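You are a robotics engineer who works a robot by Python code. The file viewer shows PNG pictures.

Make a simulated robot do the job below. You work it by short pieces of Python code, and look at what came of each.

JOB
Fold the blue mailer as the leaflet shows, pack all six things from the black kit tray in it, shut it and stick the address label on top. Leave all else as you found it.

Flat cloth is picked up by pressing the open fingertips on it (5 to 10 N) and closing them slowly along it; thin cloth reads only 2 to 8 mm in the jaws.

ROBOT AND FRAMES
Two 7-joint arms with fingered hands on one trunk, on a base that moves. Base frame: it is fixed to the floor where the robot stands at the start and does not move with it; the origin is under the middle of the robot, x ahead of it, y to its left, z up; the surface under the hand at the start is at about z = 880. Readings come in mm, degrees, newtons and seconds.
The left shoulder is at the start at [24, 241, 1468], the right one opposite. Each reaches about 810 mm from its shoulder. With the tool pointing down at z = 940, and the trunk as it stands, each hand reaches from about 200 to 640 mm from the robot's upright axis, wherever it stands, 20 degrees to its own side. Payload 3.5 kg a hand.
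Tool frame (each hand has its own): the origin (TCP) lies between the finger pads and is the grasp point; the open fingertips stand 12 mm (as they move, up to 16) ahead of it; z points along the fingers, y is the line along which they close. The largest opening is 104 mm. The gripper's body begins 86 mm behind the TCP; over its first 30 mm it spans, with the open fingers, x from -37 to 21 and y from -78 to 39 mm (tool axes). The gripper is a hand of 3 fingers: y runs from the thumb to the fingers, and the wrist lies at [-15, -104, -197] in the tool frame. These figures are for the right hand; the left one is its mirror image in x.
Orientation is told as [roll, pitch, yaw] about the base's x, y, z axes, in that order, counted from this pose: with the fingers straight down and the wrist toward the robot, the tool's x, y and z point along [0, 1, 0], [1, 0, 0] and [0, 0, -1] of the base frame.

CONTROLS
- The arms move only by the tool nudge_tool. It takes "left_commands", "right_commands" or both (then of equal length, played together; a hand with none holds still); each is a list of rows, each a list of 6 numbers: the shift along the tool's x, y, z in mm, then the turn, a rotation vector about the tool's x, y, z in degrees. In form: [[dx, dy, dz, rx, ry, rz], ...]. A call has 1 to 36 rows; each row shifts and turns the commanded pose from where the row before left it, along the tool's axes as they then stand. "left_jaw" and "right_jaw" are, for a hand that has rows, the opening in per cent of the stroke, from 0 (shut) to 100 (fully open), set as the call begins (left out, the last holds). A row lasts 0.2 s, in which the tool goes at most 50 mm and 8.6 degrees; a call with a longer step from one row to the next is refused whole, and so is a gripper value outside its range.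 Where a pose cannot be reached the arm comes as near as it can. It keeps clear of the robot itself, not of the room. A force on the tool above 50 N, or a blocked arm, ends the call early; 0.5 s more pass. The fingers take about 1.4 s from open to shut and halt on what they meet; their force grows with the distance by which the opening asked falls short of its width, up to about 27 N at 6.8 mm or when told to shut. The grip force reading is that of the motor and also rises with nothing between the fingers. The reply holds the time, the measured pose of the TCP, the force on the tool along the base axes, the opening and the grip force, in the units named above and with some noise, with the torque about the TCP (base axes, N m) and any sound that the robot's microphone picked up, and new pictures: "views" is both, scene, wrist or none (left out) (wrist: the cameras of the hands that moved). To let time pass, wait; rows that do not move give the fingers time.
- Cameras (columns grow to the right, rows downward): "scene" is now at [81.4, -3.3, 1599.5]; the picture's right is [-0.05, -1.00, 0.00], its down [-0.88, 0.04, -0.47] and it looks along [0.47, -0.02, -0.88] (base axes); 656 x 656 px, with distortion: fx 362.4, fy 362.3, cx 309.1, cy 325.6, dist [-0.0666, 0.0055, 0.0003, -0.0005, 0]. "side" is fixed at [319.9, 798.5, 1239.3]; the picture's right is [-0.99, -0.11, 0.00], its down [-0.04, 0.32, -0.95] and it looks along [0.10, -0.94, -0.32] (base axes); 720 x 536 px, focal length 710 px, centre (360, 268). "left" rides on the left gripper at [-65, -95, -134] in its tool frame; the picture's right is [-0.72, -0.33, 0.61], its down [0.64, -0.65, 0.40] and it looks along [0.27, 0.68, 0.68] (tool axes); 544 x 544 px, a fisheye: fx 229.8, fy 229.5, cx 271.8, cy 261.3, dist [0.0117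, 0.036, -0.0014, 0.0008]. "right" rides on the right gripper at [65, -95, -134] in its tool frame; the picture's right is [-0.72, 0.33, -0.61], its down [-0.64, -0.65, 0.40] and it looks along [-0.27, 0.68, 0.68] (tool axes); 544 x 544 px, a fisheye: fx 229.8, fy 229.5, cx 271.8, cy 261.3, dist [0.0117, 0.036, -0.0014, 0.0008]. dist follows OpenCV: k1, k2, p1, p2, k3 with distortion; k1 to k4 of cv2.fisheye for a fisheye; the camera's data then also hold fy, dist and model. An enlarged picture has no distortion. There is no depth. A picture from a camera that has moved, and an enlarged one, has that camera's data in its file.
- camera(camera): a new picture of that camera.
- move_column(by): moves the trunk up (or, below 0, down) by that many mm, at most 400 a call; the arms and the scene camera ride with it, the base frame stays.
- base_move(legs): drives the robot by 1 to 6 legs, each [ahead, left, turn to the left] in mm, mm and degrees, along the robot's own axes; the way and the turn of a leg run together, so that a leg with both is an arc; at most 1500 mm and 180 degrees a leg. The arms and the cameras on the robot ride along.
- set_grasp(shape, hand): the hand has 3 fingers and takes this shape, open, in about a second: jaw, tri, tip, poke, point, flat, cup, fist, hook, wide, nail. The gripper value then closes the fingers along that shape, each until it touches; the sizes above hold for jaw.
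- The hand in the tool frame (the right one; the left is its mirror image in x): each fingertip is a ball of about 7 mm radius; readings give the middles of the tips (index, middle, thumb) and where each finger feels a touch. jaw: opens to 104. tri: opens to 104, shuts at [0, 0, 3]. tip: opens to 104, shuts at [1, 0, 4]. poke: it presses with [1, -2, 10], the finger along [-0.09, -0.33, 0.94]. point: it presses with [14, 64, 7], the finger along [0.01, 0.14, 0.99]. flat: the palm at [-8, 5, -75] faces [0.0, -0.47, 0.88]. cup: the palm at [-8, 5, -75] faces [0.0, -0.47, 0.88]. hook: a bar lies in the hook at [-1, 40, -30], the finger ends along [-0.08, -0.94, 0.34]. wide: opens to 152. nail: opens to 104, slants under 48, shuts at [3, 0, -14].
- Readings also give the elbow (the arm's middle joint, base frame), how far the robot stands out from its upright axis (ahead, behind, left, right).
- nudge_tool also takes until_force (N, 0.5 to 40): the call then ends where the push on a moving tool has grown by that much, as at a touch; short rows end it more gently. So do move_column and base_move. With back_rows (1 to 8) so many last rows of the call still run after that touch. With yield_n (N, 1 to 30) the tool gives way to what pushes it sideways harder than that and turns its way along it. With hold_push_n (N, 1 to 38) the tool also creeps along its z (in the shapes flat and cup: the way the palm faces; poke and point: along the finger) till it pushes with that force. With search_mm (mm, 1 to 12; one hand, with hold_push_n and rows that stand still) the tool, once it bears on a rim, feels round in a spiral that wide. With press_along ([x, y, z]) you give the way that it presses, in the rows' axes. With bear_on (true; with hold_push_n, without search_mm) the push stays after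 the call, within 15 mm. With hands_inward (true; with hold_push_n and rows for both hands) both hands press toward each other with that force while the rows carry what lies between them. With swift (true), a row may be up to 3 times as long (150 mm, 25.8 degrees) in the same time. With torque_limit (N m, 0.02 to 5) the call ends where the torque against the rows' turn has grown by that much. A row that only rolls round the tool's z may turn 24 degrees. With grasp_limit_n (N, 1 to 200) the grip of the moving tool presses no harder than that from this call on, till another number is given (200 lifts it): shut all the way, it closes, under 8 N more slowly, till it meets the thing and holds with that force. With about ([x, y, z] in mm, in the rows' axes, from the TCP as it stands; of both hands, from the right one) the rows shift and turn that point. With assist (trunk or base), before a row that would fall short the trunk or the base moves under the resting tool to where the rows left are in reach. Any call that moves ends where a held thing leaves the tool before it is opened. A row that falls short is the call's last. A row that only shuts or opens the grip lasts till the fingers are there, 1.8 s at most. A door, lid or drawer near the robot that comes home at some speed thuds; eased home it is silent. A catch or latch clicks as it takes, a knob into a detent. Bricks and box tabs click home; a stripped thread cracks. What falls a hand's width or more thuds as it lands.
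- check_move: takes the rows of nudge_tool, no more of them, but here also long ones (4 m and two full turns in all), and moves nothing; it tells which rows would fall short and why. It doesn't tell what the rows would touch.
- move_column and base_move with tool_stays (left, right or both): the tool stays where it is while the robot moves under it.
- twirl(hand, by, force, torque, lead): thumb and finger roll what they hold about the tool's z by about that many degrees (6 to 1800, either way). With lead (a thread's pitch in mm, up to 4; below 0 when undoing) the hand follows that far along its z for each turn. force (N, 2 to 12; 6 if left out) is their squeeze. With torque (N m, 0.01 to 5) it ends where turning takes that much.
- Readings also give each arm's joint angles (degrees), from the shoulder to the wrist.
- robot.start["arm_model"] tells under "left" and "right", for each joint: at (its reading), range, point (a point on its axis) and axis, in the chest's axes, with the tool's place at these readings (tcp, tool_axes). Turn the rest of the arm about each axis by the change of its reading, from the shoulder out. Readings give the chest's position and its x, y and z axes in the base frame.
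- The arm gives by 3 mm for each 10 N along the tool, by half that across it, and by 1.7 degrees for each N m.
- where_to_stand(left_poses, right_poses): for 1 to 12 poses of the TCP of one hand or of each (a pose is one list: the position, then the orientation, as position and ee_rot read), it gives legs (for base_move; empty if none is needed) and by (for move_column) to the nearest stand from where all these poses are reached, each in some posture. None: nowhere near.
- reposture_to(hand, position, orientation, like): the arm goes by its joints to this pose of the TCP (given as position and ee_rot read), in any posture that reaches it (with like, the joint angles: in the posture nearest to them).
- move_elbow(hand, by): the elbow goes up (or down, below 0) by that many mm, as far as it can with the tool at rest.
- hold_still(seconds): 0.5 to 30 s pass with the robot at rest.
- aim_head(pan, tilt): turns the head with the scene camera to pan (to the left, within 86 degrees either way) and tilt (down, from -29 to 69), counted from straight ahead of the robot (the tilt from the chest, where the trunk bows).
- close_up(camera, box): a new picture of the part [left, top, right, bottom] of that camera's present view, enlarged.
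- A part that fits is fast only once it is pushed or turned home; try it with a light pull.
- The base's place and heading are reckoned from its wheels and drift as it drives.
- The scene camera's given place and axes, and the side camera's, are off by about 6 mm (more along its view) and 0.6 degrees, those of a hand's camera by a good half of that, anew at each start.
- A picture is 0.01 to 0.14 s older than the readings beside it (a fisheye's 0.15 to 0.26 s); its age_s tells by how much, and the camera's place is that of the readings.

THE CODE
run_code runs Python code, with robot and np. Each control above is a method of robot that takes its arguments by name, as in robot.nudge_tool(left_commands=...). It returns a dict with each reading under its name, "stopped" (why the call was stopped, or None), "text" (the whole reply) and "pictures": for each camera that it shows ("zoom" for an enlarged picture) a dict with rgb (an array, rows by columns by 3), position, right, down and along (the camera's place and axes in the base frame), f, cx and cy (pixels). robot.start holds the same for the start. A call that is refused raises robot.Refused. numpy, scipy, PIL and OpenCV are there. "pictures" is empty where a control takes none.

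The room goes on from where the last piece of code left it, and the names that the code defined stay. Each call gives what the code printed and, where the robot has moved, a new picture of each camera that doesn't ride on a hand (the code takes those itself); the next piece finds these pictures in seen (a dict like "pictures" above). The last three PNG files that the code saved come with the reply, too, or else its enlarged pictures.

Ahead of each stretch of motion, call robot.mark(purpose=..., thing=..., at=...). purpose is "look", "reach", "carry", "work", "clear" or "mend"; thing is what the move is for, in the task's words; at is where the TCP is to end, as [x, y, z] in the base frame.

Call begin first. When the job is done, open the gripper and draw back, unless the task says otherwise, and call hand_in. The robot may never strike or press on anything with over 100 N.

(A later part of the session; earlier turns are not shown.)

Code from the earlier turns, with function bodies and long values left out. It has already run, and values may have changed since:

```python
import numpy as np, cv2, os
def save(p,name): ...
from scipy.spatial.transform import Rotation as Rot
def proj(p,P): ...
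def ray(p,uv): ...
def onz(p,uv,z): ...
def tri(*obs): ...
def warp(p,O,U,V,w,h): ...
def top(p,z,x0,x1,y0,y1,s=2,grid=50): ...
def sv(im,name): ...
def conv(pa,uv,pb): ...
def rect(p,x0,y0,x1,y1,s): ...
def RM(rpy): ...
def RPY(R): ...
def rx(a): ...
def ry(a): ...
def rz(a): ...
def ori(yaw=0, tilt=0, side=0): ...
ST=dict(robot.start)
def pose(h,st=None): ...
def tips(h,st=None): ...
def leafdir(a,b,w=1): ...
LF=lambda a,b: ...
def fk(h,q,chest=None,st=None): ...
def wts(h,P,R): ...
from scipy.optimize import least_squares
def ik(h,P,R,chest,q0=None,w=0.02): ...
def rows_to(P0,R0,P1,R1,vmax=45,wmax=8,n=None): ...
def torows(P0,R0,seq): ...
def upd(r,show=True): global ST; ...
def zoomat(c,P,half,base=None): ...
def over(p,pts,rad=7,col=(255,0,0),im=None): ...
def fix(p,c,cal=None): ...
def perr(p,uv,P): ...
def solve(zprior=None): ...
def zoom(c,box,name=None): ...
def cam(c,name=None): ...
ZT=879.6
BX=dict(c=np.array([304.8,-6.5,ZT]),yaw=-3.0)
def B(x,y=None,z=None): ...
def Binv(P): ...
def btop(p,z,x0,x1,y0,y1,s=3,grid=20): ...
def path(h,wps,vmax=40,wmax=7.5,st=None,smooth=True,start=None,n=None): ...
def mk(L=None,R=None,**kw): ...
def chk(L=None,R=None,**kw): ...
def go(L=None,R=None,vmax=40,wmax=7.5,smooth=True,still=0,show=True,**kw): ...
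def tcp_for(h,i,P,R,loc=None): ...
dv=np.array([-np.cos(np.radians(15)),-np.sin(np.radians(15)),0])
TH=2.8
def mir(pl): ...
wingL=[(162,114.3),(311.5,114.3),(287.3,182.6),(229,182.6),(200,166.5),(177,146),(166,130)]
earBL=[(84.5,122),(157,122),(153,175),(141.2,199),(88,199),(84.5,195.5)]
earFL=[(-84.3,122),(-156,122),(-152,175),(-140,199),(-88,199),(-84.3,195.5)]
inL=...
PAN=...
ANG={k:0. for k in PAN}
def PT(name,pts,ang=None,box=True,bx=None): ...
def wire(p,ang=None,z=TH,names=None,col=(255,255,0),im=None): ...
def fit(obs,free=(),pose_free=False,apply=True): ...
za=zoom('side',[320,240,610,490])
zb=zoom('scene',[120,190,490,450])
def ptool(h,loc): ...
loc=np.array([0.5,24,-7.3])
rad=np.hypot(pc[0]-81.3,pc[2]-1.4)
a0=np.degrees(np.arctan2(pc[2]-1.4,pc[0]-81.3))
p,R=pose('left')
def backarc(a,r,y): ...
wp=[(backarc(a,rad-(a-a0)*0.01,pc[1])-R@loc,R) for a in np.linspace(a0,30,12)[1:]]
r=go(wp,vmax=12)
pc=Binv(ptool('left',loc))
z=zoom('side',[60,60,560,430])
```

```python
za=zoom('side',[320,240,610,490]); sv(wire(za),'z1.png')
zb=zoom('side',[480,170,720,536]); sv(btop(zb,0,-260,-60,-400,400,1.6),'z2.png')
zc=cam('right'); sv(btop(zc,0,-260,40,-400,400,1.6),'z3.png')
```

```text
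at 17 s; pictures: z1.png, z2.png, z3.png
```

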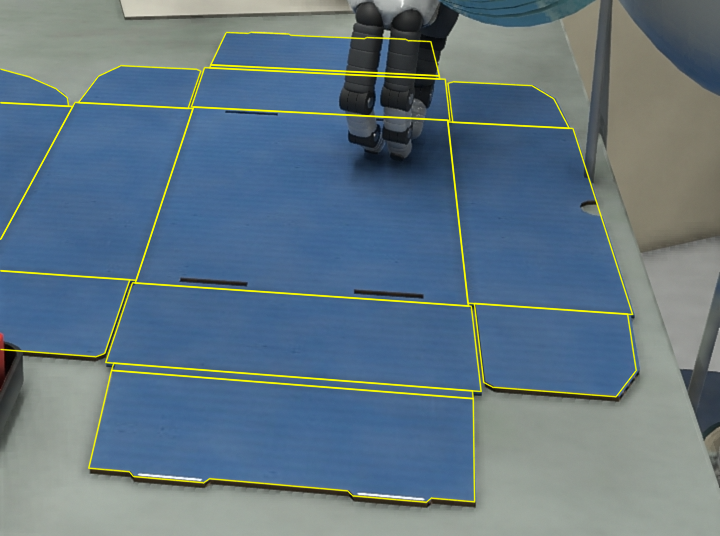

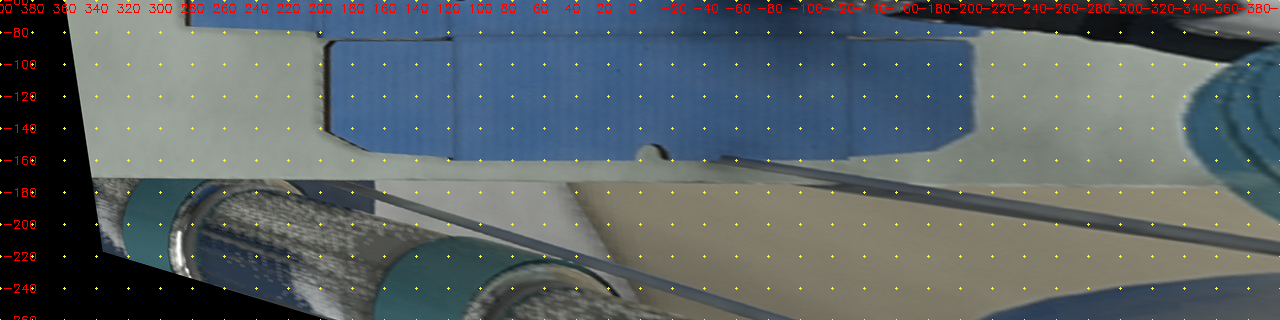

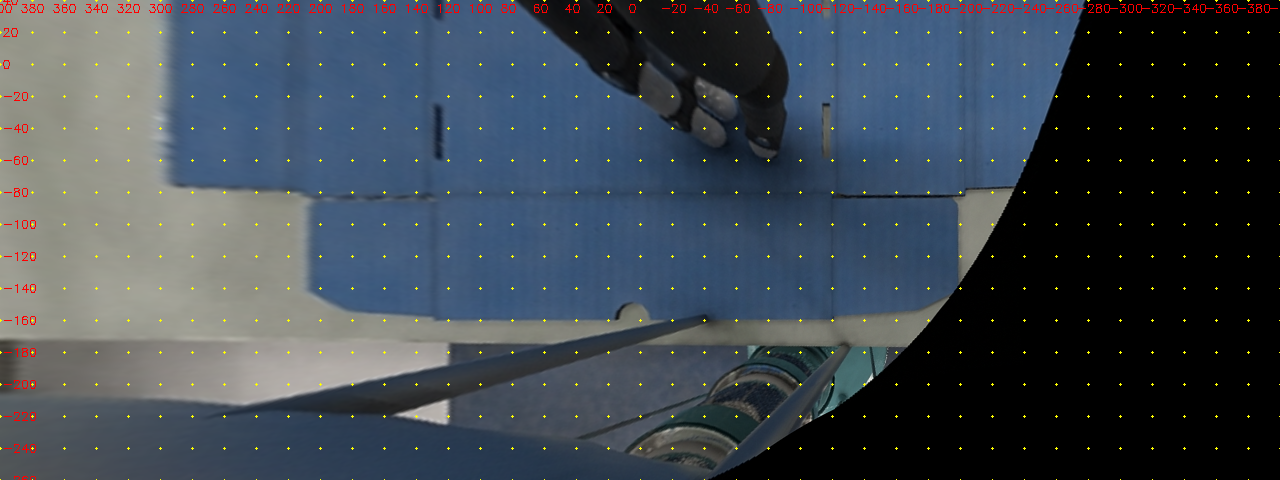

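```python
robot.mark(purpose='work',thing='make room to slide the blue mailer over the table edge',at=list(map(float,pose('right')[0])))
r=upd(robot.base_move(legs=[[-135,0,0]],tool_stays='right')); print(r['text'][-520:])
za=zoom('side',[320,240,610,490]); sv(over(za,tips('right'),im=wire(za)),'z1.png')
zb=zoom('scene',[120,150,490,450]); sv(over(zb,tips('right'),im=wire(zb)),'z2.png')
```

```text
t 20.4 stopped: None
  L [425.8 109.5 988.7] [ 0.3  4.8 12.7] F [ 0.4 -0.4  0.5] w 41.1 g 0.0 elb [ 116.  260. 1122.]
  R [252.3 -72.  895.4] [ 0.  -0.6 65.1] F [-3.6 -0.6 10.6] w 16.9 g 0.1 elb [  43. -390. 1110.]
jaw
right_fingertips: [[6.2, 15.0, 4.2], [-12.1, 15.1, 3.5], [0.0, -15.8, 3.7]]
right_touch: [[10.0, 15.9, 11.5], -, [4.7, -19.4, 12.1]]
right_joint angles: [30.1, 34.0, -57.1, 103.2, 49.6, -53.6, -14.1]
right_elbow: [42.9, -389.9, 1110.3]
trunk travel left (down, up): [-432.0, 322.0]
robot x, y, heading: [-133.8, 1.7, -0.0]
stands out: [630.0, 240.0, 328.0, 463.0]
chest position: [-116.1, -0.0, 1337.9]
chest axes: [[0.999, 0.0009, -0.0455], [-0.0009, 1.0, 0.0], [0.0455, 0.0001, 0.999]]
head pan, tilt: [-2.8, 62.2]
at 20 s; pictures: scene, side, z1.png, z2.png
```

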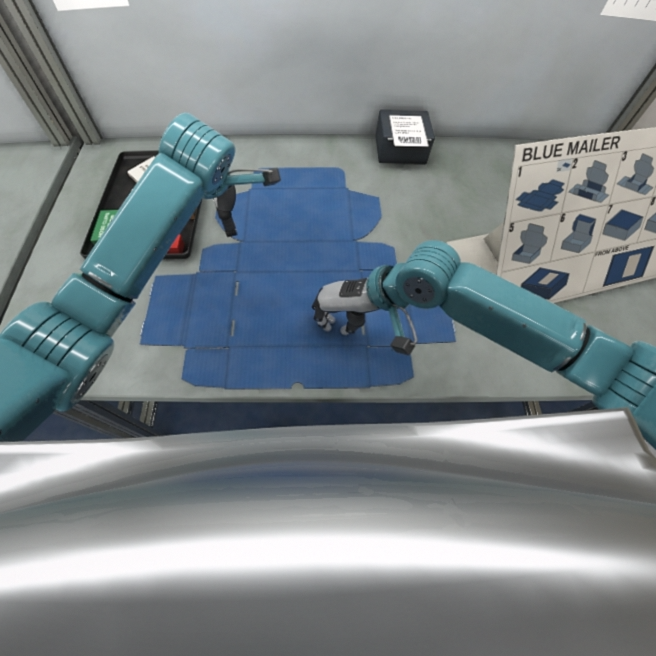

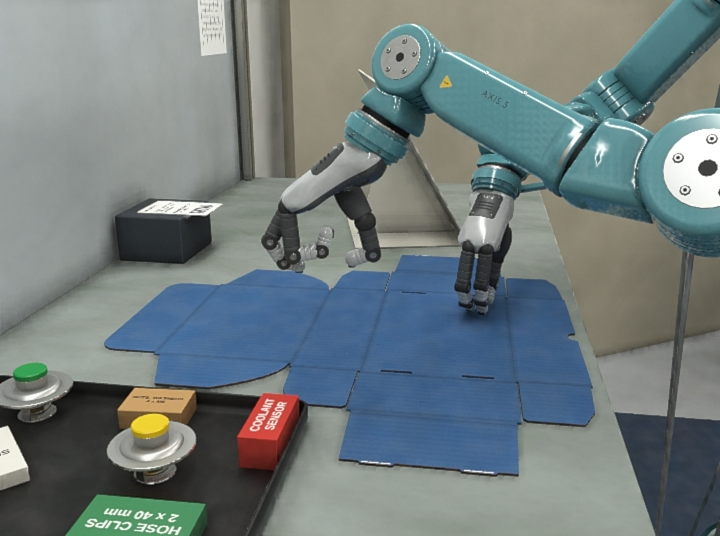

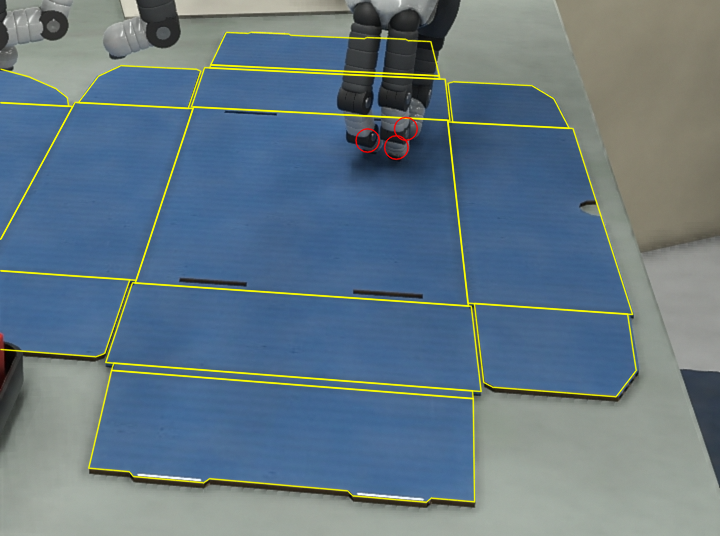

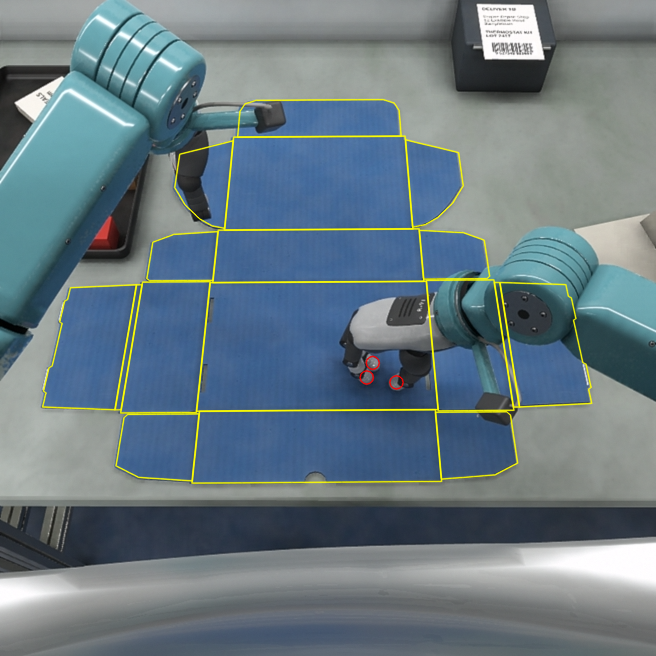

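```python
z=zoom('scene',[490,125,656,305]); sv(cv2.resize(z['rgb'],None,fx=1.5,fy=1.5,interpolation=cv2.INTER_CUBIC),'z1.png')
TE=dict(p=np.array([130.5,1.5,ZT]),yaw=-3.0)
ex=rz(-3)@[1,0,0]; ey=rz(-3)@[0,1,0]
p,R=pose('right'); P1=p-ex*146
def about(P,R,o,axis,a):
    Q=Rot.from_rotvec(np.array(axis)*np.radians(a)).as_matrix(); return o+Q@(P-o),Q@R
chk(R=[(P1,R),about(P1,R,TE['p'],-ey,8)],smooth=False)
```

```text
5 rows; every row is in reach
right fingertips at the last pose, as now bent (base frame): [[107.0, -49.0, 883.0], [122.0, -56.0, 885.0], [99.0, -79.0, 882.0]]
at 20 s; pictures: scene, side, z1.png
```

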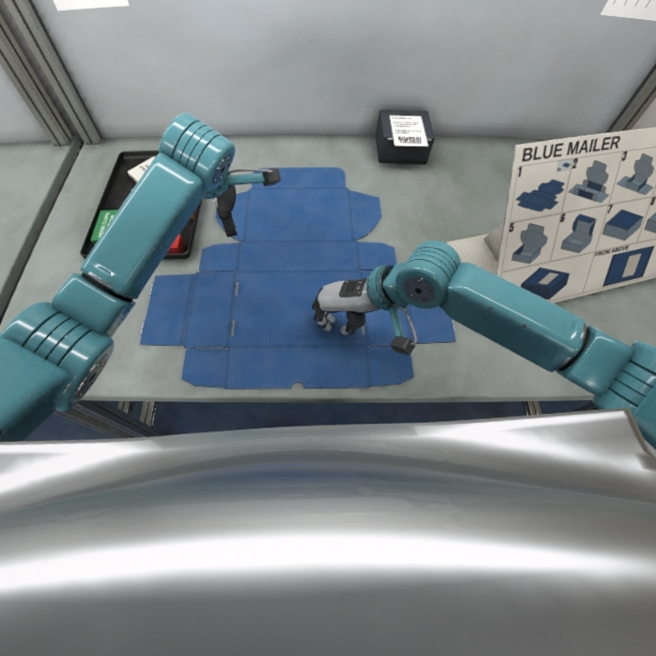

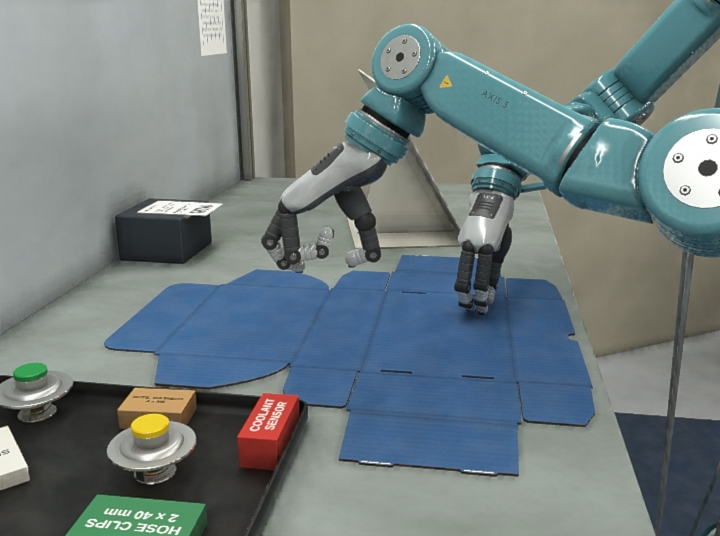

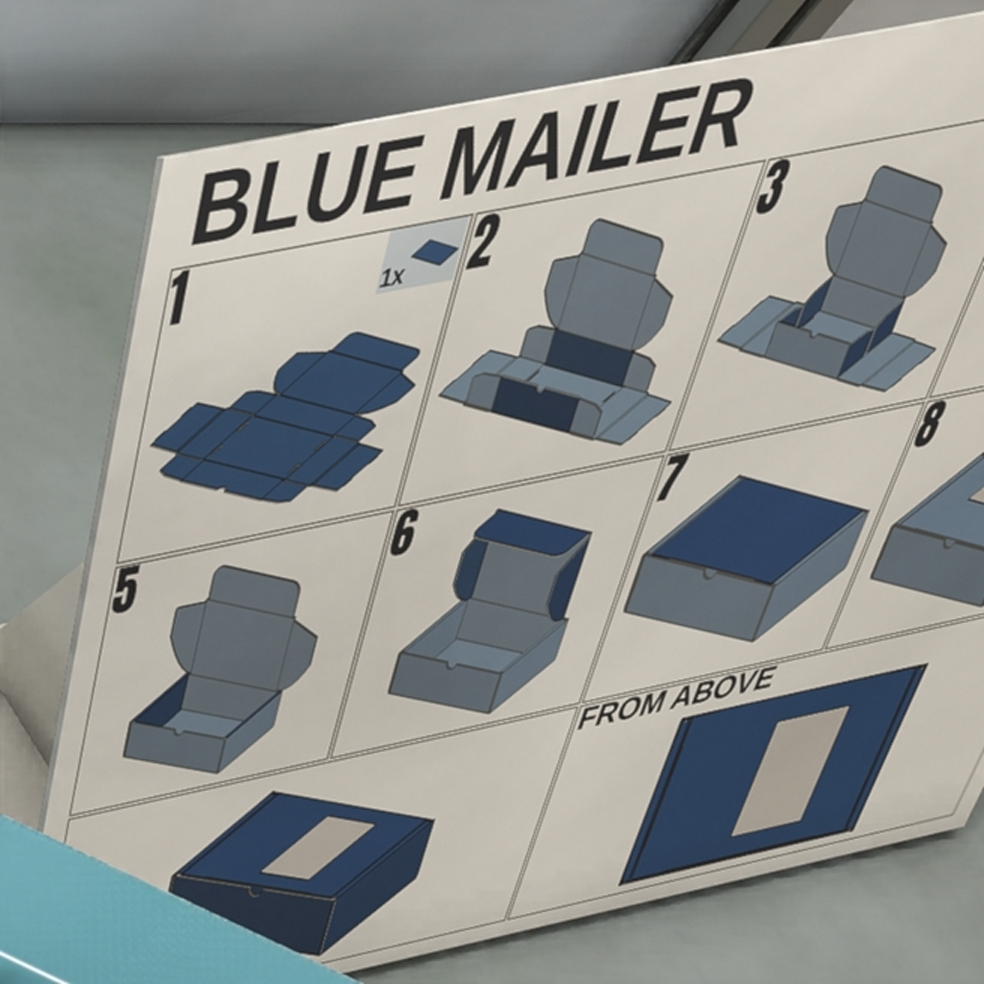

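```python
p,R=pose('right'); P1=p-ex*146
robot.mark(purpose='work',thing='slide the blue mailer over the table edge and tip its lid up',at=list(map(float,about(P1,R,TE['p'],-ey,5)[0])))
seq=rows_to(p,R,P1,R,vmax=14)+[about(P1,R,TE['p'],-ey,a) for a in (1.5,3,5)]
r=upd(robot.nudge_tool(right_commands=torows(p,R,seq))); print(r.get('right_touch'),tips('right'))
za=zoom('side',[250,200,720,520],'z1.png')
```

```text
t 23.6 stopped: None
  L [426.1 109.4 988.4] [ 0.4  4.8 12.5] F [-0.2  0.3  0.2] w 41.1 g 0.1 elb [ 116.  260. 1122.]
  R [105.1 -65.9 891.2] [-4.9 -2.8 65. ] F [-0.6 -0.1  5.6] w 15.7 g 5.5 elb [ -64. -420. 1092.]
[None, [-11.8, 9.4, 9.9], [4.8, -10.7, 10.9]] [[103.5 -55.3 889.6]
 [120.5 -60.1 889.5]
 [101.5 -73.4 889.4]]
at 24 s; pictures: scene, side, z1.png
```

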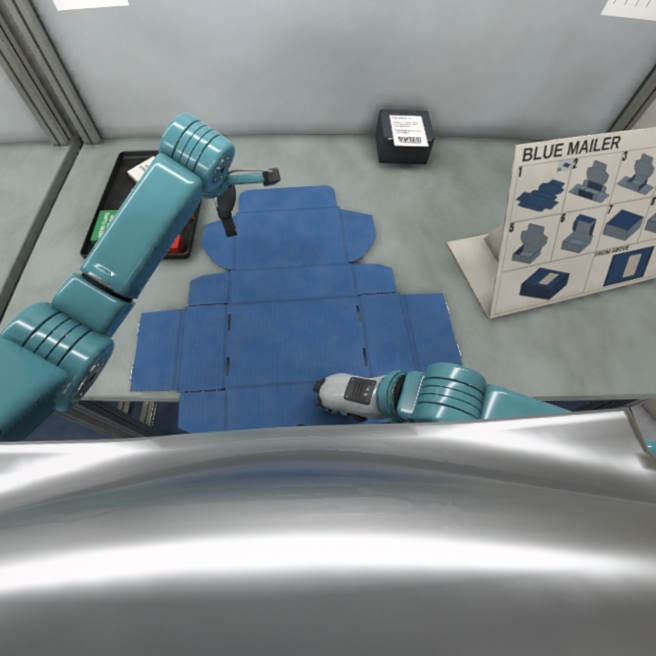

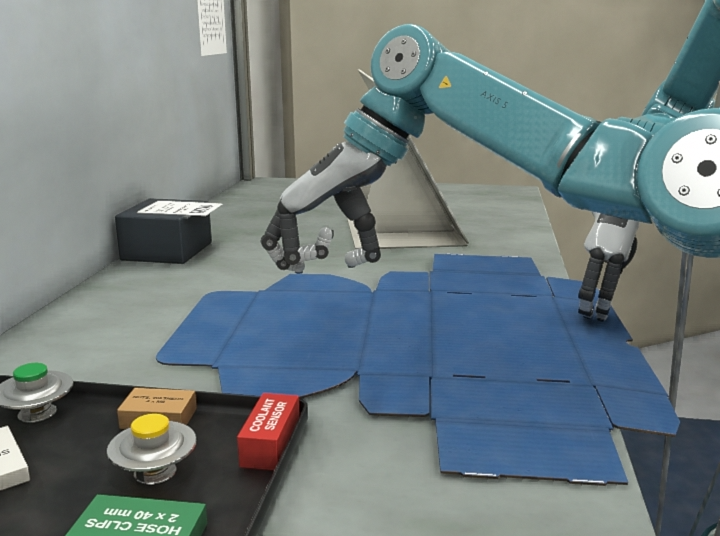

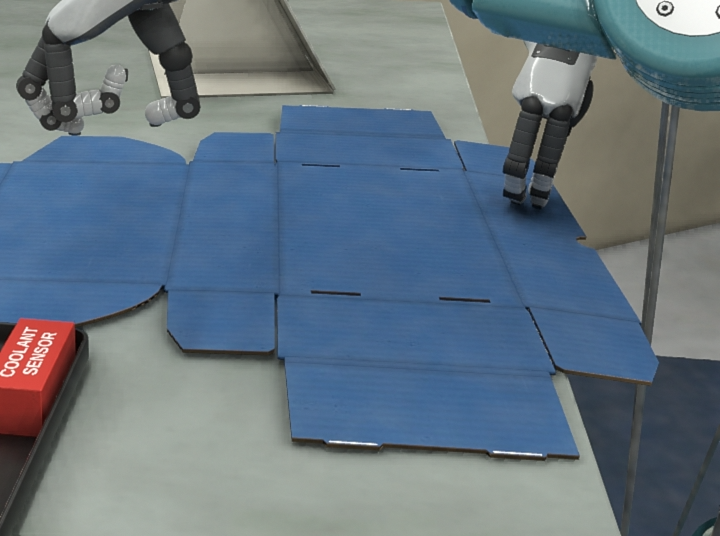

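```python
fit([(za,(291,438),'inL',(75.4,285.3,TH)),(za,(579,457),'inL',(-75.4,285.3,TH)),(za,(283,105),'inR',(75.4,-285.3,TH)),(za,(432,111),'inR',(-75.4,-285.3,TH)),(za,(311,291),'floor',(60,116,TH))],pose_free=True)
z=zoom('side',[520,260,720,450]); sv(over(z,tips('right'),im=wire(z)),'z1.png')
z=zoom('side',[140,250,450,430]); sv(wire(z),'z2.png')
print(Binv(tips('right')),ST['right_fingertips'],ST['right_moment'])
```

```text
{} [233.4  -4.1 879.6] 0.92 res [1.5 3.5 5.8 3.5 0.3]
[[-130.8  -49.1   10. ]
 [-113.8  -54.1    9.9]
 [-133.   -67.1    9.8]] [[6.1, 8.8, 1.5], [-11.3, 11.7, 3.3], [0.2, -8.4, 1.4]] [-0.05, -0.01, 0.01]
at 24 s; pictures: z1.png, z2.png
```

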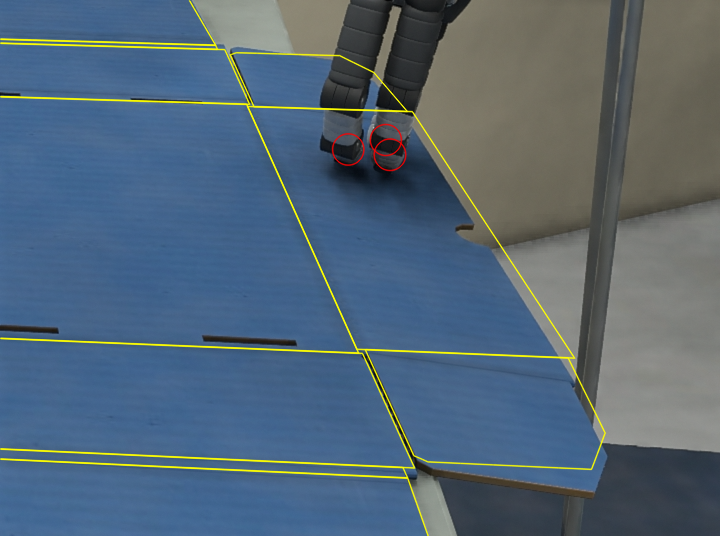

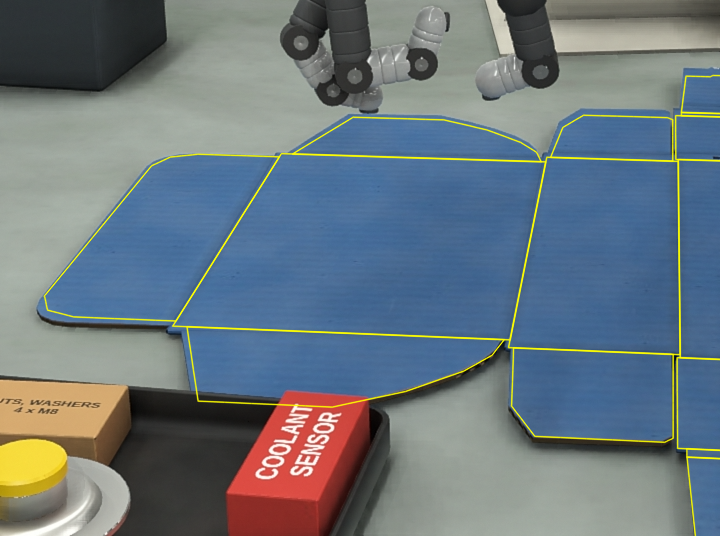

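```python
LTH=np.array([-0.8,-28.0,-15.2])
def frontarc(a,r=64,y=65,off=8.6):
    c,s=np.cos(np.radians(a)),np.sin(np.radians(a))
    return B(-81.3-r*c-off*s,y,1.4+r*s-off*c)
for yaw,tilt in [(-30,28),(-45,28),(-60,30)]:
    R=ori(yaw,tilt)
    wp=[((250,150,990),ori(yaw/2,tilt/2)),(frontarc(0,100)+[0,10,25]-R@LTH,R),(frontarc(-3,85)-R@LTH,R),(frontarc(-3)-R@LTH,R)]+[(frontarc(a)-R@LTH,R) for a in (30,60,90,120)]
    print(yaw,tilt); chk(wp,vmax=48,wmax=8.4,smooth=False)
```

```text
-30 28
13 rows; left hand would fall short: row 9 (row 9: the arm would meet the robot's body; short by 25.0 mm and 2.0 degrees; another posture of the arm reaches the last pose; with assist the robot looks for a place from which the rows are in reach)
left fingertips at the last pose, as now bent (base frame): [[219.0, 36.0, 965.0], [186.0, 66.0, 980.0], [175.0, 61.0, 940.0]]
-45 28
14 rows; every row is in reach
left fingertips at the last pose, as now bent (base frame): [[211.0, 26.0, 965.0], [188.0, 63.0, 980.0], [175.0, 61.0, 940.0]]
-60 30
15 rows; every row is in reach
left fingertips at the last pose, as now bent (base frame): [[200.0, 18.0, 967.0], [187.0, 61.0, 980.0], [176.0, 61.0, 940.0]]
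at 24 s; pictures: scene, side
```

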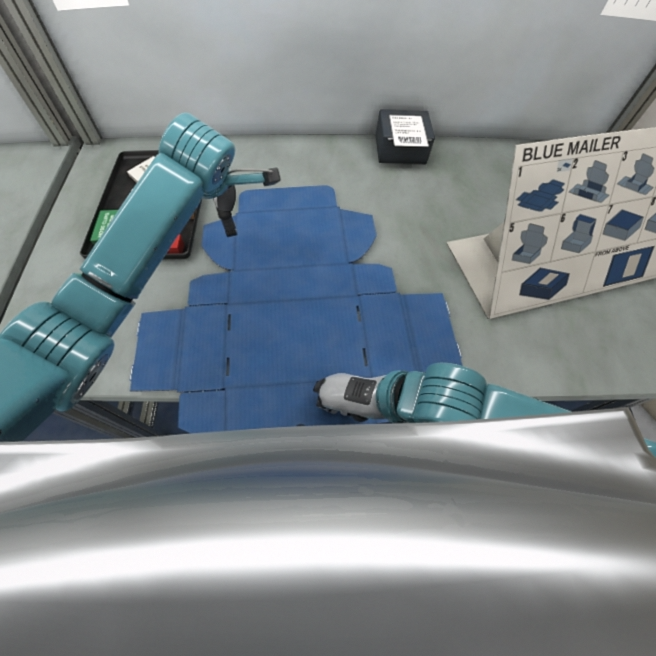

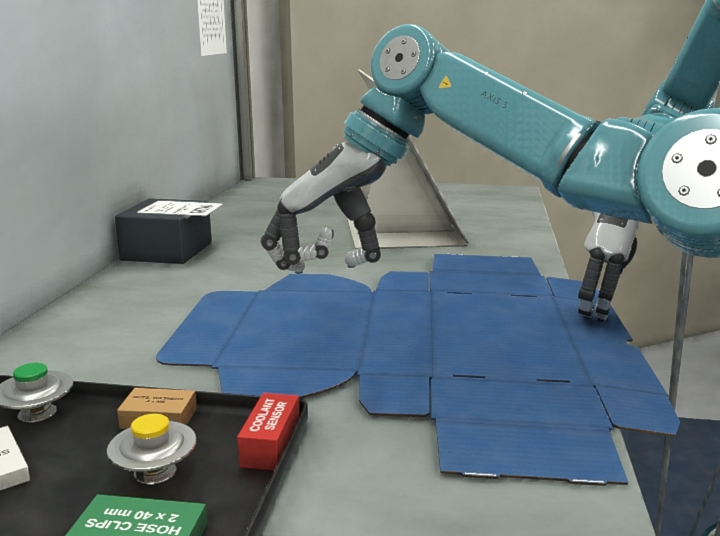

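```python
RF=ori(-45,28)
Lw=[((270,130,985),ori(-18,12)),(frontarc(0,100,80)+[0,0,28]-RF@LTH,RF)]
p,R=pose('right')
Rw=[(p+[15,0,22],R),(B(-20,-70,32),ori(75,1)),(B(25,-70,19),ori(80,0))]
chk(Lw,Rw)
robot.mark(purpose='reach',thing='blue mailer front wall (left hand) and floor panel (right hand)',at=list(map(float,Lw[-1][0])))
r=go(Lw,Rw,right_jaw=45)
za=zoom('side',[250,200,720,520]); sv(wire(za),'z1.png')
zb=zoom('scene',[120,150,490,450]); sv(over(zb,tips('right'),im=wire(zb)),'z2.png')
```

```text
12 rows; every row is in reach
left fingertips at the last pose, as now bent (base frame): [[86.0, 38.0, 925.0], [63.0, 75.0, 939.0], [51.0, 73.0, 899.0]]
right fingertips at the last pose, as now bent (base frame): [[256.0, -64.0, 894.0], [273.0, -63.0, 894.0], [258.0, -81.0, 895.0]]
t 26.6 stopped: None
  L [ 75.   51.3 900.2] [ -0.2 -28.  -44.9] F [0.1 0.7 0.2] w 41.1 g 0.0 elb [-194.  412. 1110.]
  R [259.9 -74.6 896.9] [ 0.4 -0.3 80.2] F [-0.2  1.2  0.2] w 45.9 g 0.0 elb [  66. -384. 1126.]
   ["left joints allow a turn about the tool's z of: [180.0, -10.0]", "right joints allow a turn about the tool's z of: [120.0, -160.0]"]
at 27 s; pictures: scene, side, z1.png, z2.png
```

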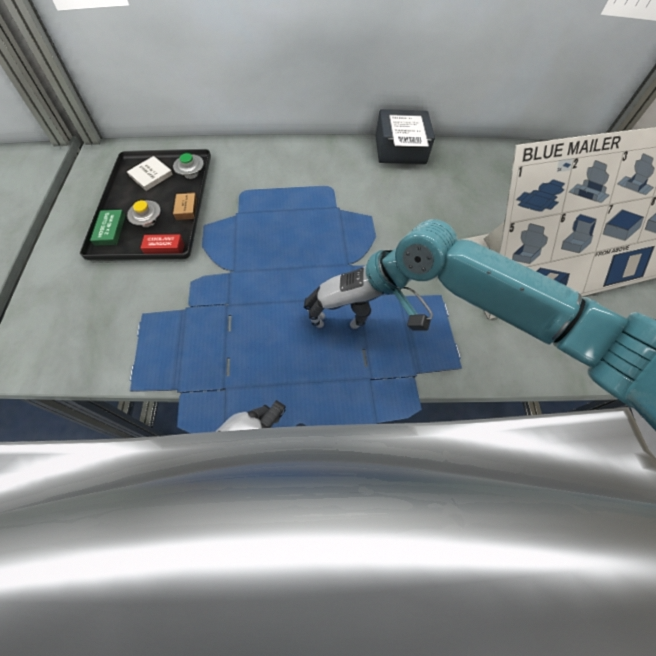

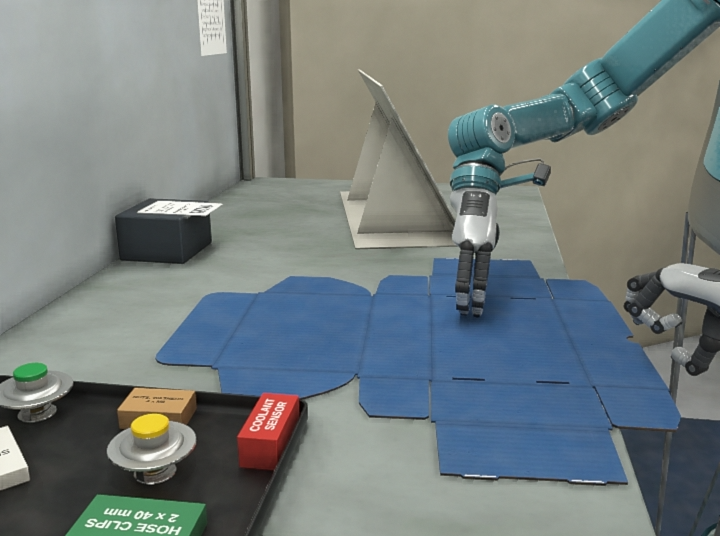

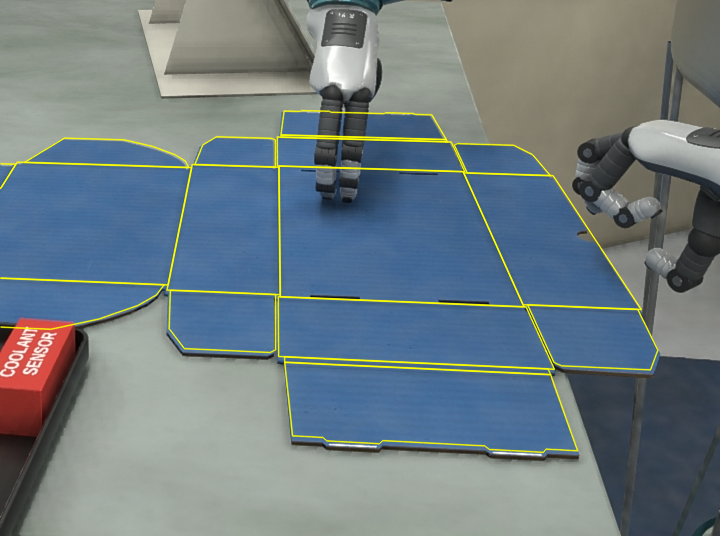

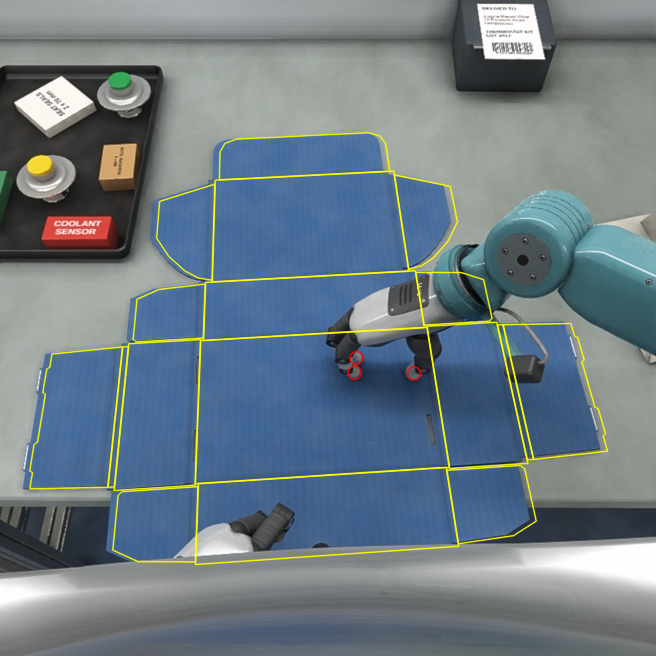

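```python
TRAY0=dict(sc=zoom('scene',[75,140,220,265]),sd=zoom('side',[0,340,320,536]),lab=zoom('scene',[365,100,445,175]),labs=zoom('side',[100,180,240,275]))
fit([(za,(291,442),'inL',(75.4,285.3,TH)),(za,(579,455),'inL',(-75.4,285.3,TH)),(zb,(42,354),'inL',(75.4,285.3,TH)),(zb,(24,488),'inL',(-75.4,285.3,TH)),(zb,(568,323),'inR',(75.4,-285.3,TH)),(zb,(603,452),'inR',(-75.4,-285.3,TH))],pose_free=True)
robot.mark(purpose='work',thing='hold the blue mailer floor panel down',at=list(map(float,B(25,-74,13))))
r=upd(robot.nudge_tool(right_commands=[[0.,0,1,0,0,0]]+[[0.]*6]*3,hold_push_n=12,bear_on=True)); print(r.get('right_touch'),r['right_fingertips'])
wp=[(frontarc(-2,88,80)-RF@LTH,RF),(frontarc(-3,64,80)-RF@LTH,RF)]
robot.mark(purpose='reach',thing='blue mailer front wall',at=list(map(float,wp[-1][0])))
r=go(wp,vmax=12,smooth=False)
z=zoom('side',[560,250,720,450]); sv(over(z,tips('left'),im=wire(z)),'z1.png'); print(Binv(tips('left')))
```

```text
{} [233.1   1.4 879.6] 0.86 res [0.7 0.9 4.3 0.7 2.4 1.3]
t 27.9 stopped: None
  L [ 74.5  51.1 900.3] [ -0.2 -28.  -44.9] F [0.6 0.5 0.5] w 41.1 g 0.1 elb [-194.  412. 1110.]
  R [261.6 -73.4 894.8] [-0.1 -0.3 80. ] F [-0.5 -1.1 14.8] w 45.2 g 0.0 elb [  64. -382. 1125.]
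[[9.8, 32.1, 11.3], [-7.3, 29.2, 11.6], [3.6, -36.5, 11.2]] [[6.3, 30.7, 4.1], [-11.3, 30.8, 4.0], [-0.2, -32.2, 3.2]]
t 29.3 stopped: None
  L [110.   57.9 867.5] [ -0.2 -27.9 -44.7] F [-2.4  1.1  0.3] w 41.1 g 0.1 elb [-169.  404. 1097.]
  R [261.5 -72.4 893.9] [-0.2 -0.1 80.1] F [ 0.  -0.7 10.2] w 48.1 g 0.0 elb [  67. -382. 1126.]
   ["left joints allow a turn about the tool's z of: [100.0, -50.0]", 'left_touch: [-, -, [7.6, -42.4, -36.3]]', 'right_touch: [-, [-8.0, 30.1, 11.8], [2.6, -35.4, 12.5]]']
[[-110.7   45.    12.5]
 [-133.3   83.4   27.2]
 [-145.8   81.2  -12.4]]
at 29 s; pictures: scene, side, z1.png
```

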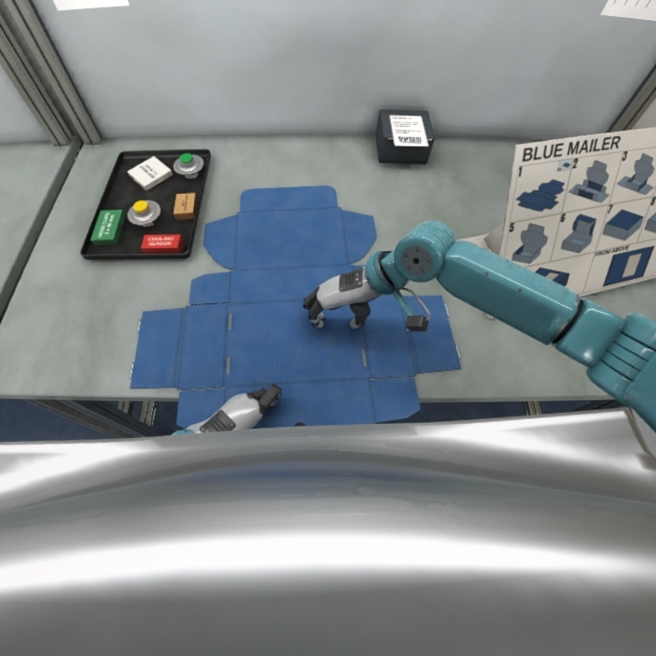

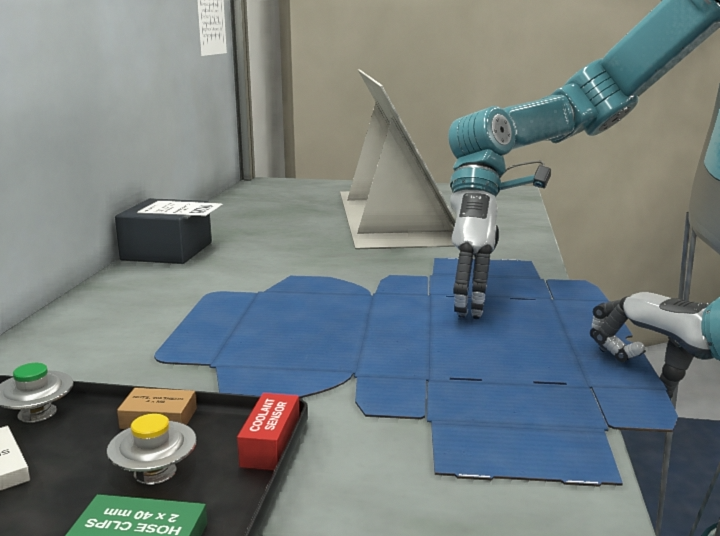

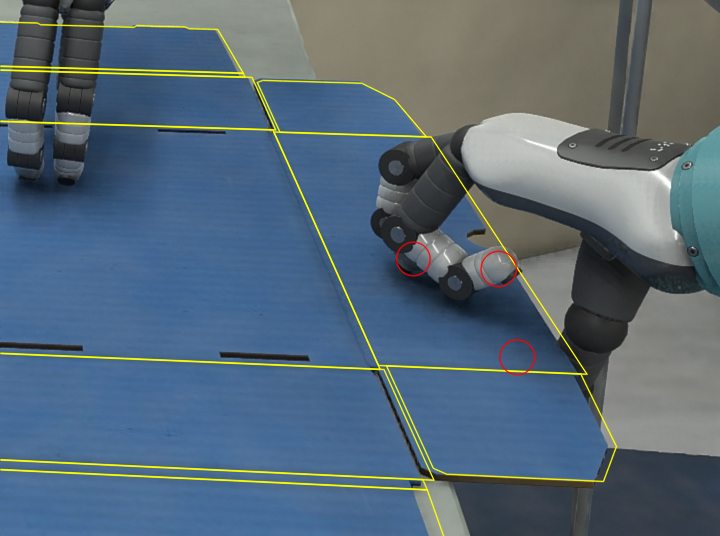

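```python
za=zoom('side',[250,200,720,520]); zb=zoom('scene',[120,150,490,450])
def snap(obs_pics,names,free=(),pose_free=True,it=3,win=6,pts=None,verbose=True):
    """refine by image edges between blue and not blue along the outer outline of the named panels"""
    edges=[]
    for k in names:
        pl=np.array(PAN[k][3],float); c=pl.mean(0)
        for i in range(len(pl)):
            a,b=pl[i],pl[(i+1)%len(pl)]; L=np.linalg.norm(b-a)
            if L<20: continue
            n=np.array([(b-a)[1],-(b-a)[0]])/L
            if n@(a-c)<0: n=-n
            for t in np.linspace(.15,.85,max(2,int(L/12))): edges.append((k,a+(b-a)*t,(b-a)/L,n))
    for _ in range(it):
        M=[]
        for p in obs_pics:
            im=p['rgb'].astype(np.float32); bl=(im[...,2]-im[...,0])/(im.sum(-1)+30)
            for k,q,t,n in edges:
                # the face that the camera sees
                P0,P1=PT(k,[[*q,0],[*q,TH]]); zf=TH if (p['position']-P0)@(P1-P0)>0 else 0
                s=np.arange(-win,win+.01,.25); uv=proj(p,PT(k,np.c_[q+s[:,None]*n,np.full(len(s),zf)]))
                h,w=bl.shape
                if uv.min()<2 or uv[:,0].max()>w-3 or uv[:,1].max()>h-3: continue
                v=cv2.remap(bl,uv[None,:,0].astype(np.float32),uv[None,:,1].astype(np.float32),cv2.INTER_LINEAR)[0]
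                col=cv2.remap(im,uv[None,:4,0].astype(np.float32),uv[None,:4,1].astype(np.float32),cv2.INTER_LINEAR)[0].mean(0)
                if v[:4].mean()<0.15 or v[-4:].mean()>0.06 or col[2]<col[1]*1.25: continue
                th=(v[:4].mean()+v[-4:].mean())/2; j=np.argmax(v<th)
                if j==0: continue
                f=(v[j-1]-th)/(v[j-1]-v[j]); M.append((p,uv[j-1]+f*(uv[j]-uv[j-1]),k,q,t,zf))
        def un(x):
            a=dict(zip(free,x[:len(free)])); b=dict(c=BX['c']+np.r_[x[-3:-1],0],yaw=BX['yaw']+x[-1]) if pose_free else BX
            return a,b
        rays=[ray(m[0],m[1]) for m in M]
        def f(x):
            a,b=un(x); r=[]
            for (p,uv,k,q,t,zf),(o,d) in zip(M,rays):
                A,Bb=PT(k,[[*q,zf],[*(q+t),zf]],a,bx=b); n=np.cross(d,Bb-A); r.append((A-o)@n/np.linalg.norm(n))
            return np.r_[r,0.01*(x-x0)]
        x0=np.array([ANG[k] for k in free]+([0,0,0] if pose_free else []),float)
        s=least_squares(f,x0,loss='soft_l1',f_scale=0.5); a,b=un(s.x); ANG.update(a); BX.update(b)
    if verbose: print('snap',len(M),{k:round(float(v),1) for k,v in a.items()},BX['c'],round(BX['yaw'],2),'med res',round(float(np.median(np.abs(s.fun))),2))
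snap([za,zb],['inL','inR','wingL','wingR','tuck','ebL','efL','efR'])
sv(wire(za),'z2.png')
print(Binv(tips('left')))
wp=[(frontarc(a,67.5,81)-RF@LTH,RF) for a in np.arange(4,101,6)]
robot.mark(purpose='work',thing='fold up the blue mailer front wall',at=list(map(float,wp[-1][0])))
r=go(wp,vmax=11,still=3); print(r['left_moment'],Binv(tips('left')))
z=zoom('side',[480,220,720,450]); sv(over(z,tips('left'),im=wire(z,{'front':100})),'z1.png')
```

```text
snap 181 {} [236.4   2.8 879.6] 0.61 med res 0.4
[[-114.2   43.2   12.5]
 [-137.    81.4   27.2]
 [-149.5   79.1  -12.4]]
t 32.6 stopped: None
  L [181.1  61.9 950.4] [  0.2 -28.3 -45.4] F [-0.4  0.4 -1. ] w 41.1 g 0.0 elb [ -77.  444. 1111.]
  R [263.3 -73.2 894.1] [-0.2 -0.1 80.1] F [-0.6  1.  12. ] w 46.4 g 0.1 elb [  69. -381. 1124.]
   ["left joints allow a turn about the tool's z of: [90.0, -50.0]", 'right_touch: [[9.5, 31.8, 11.9], [-7.2, 29.0, 11.9], [2.9, -34.9, 11.5]]']
[0.01, -0.03, 0.04] [[-43.4  46.3  95.5]
 [-66.   84.8 110. ]
 [-77.1  81.9  70.3]]
at 33 s; pictures: scene, side, z2.png, z1.png
```

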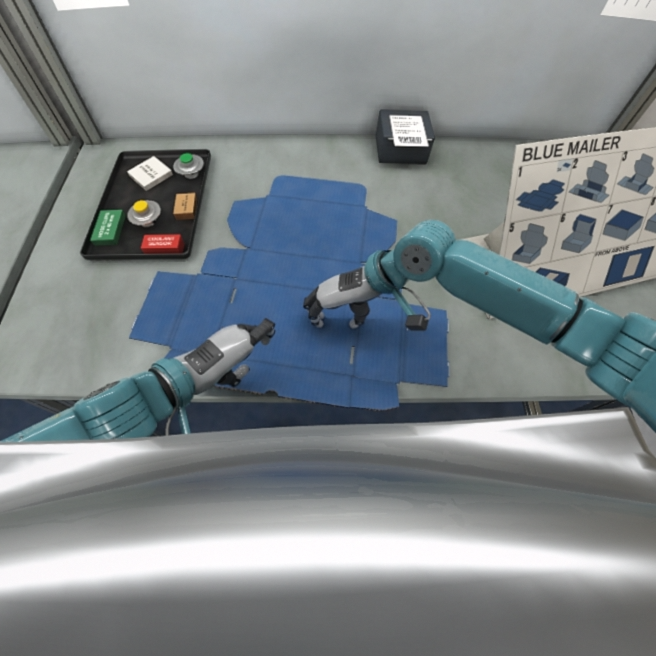

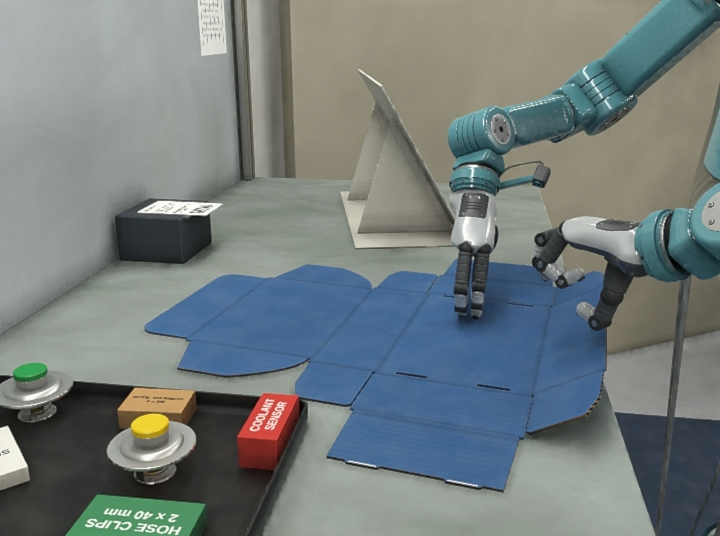

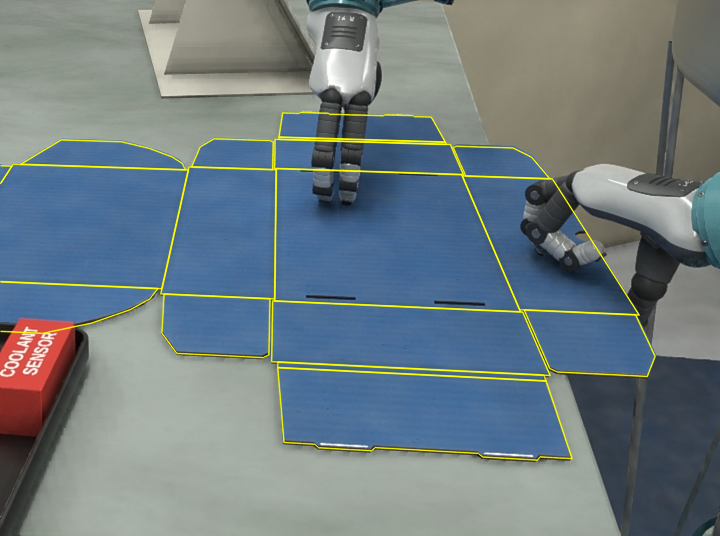

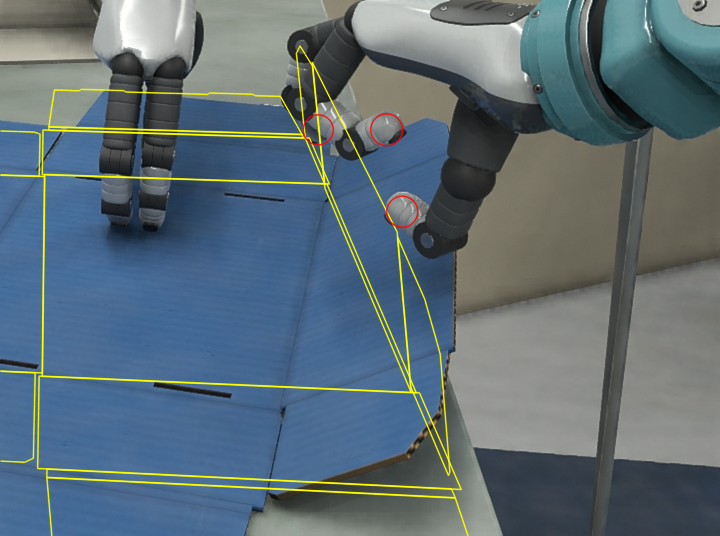

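```python
za=zoom('side',[250,200,720,520]); zb=zoom('scene',[120,150,490,450]); sc=cam('scene'); sd=cam('side')
ANG['front']=30
fit([(sd,(328,456),'inL',(75.4,285.3,TH)),(sd,(503,489),'inL',(-75.4,285.3,TH)),(sc,(157,272),'inL',(75.4,285.3,TH)),(sc,(448,311),'inR',(75.4,-285.3,TH)),(sc,(448,386),'inR',(-75.4,-285.3,TH)),(z,(408,455),'efL',(-140,199,TH))],free=['front'],pose_free=True)
snap([za,zb],['inL','inR','wingL','wingR','tuck','ebL','efL','efR','front'],free=['front','efL'])
sv(wire(za),'z1.png'); sv(wire(zb),'z2.png'); print(Binv(tips('right')))
```

```text
{'front': 29.9} [267.1  10.1 879.6] -12.1 res [0.  1.8 2.1 2.  1.1 0.6]
snap 191 {'front': 31.0, 'efL': 0.7} [267.8  11.4 879.6] -12.19 med res 0.37
[[   6.4  -53.9   10.1]
 [  23.4  -53.5   11.1]
 [  14.  -114.7   11.9]]
at 33 s; pictures: z1.png, z2.png
```

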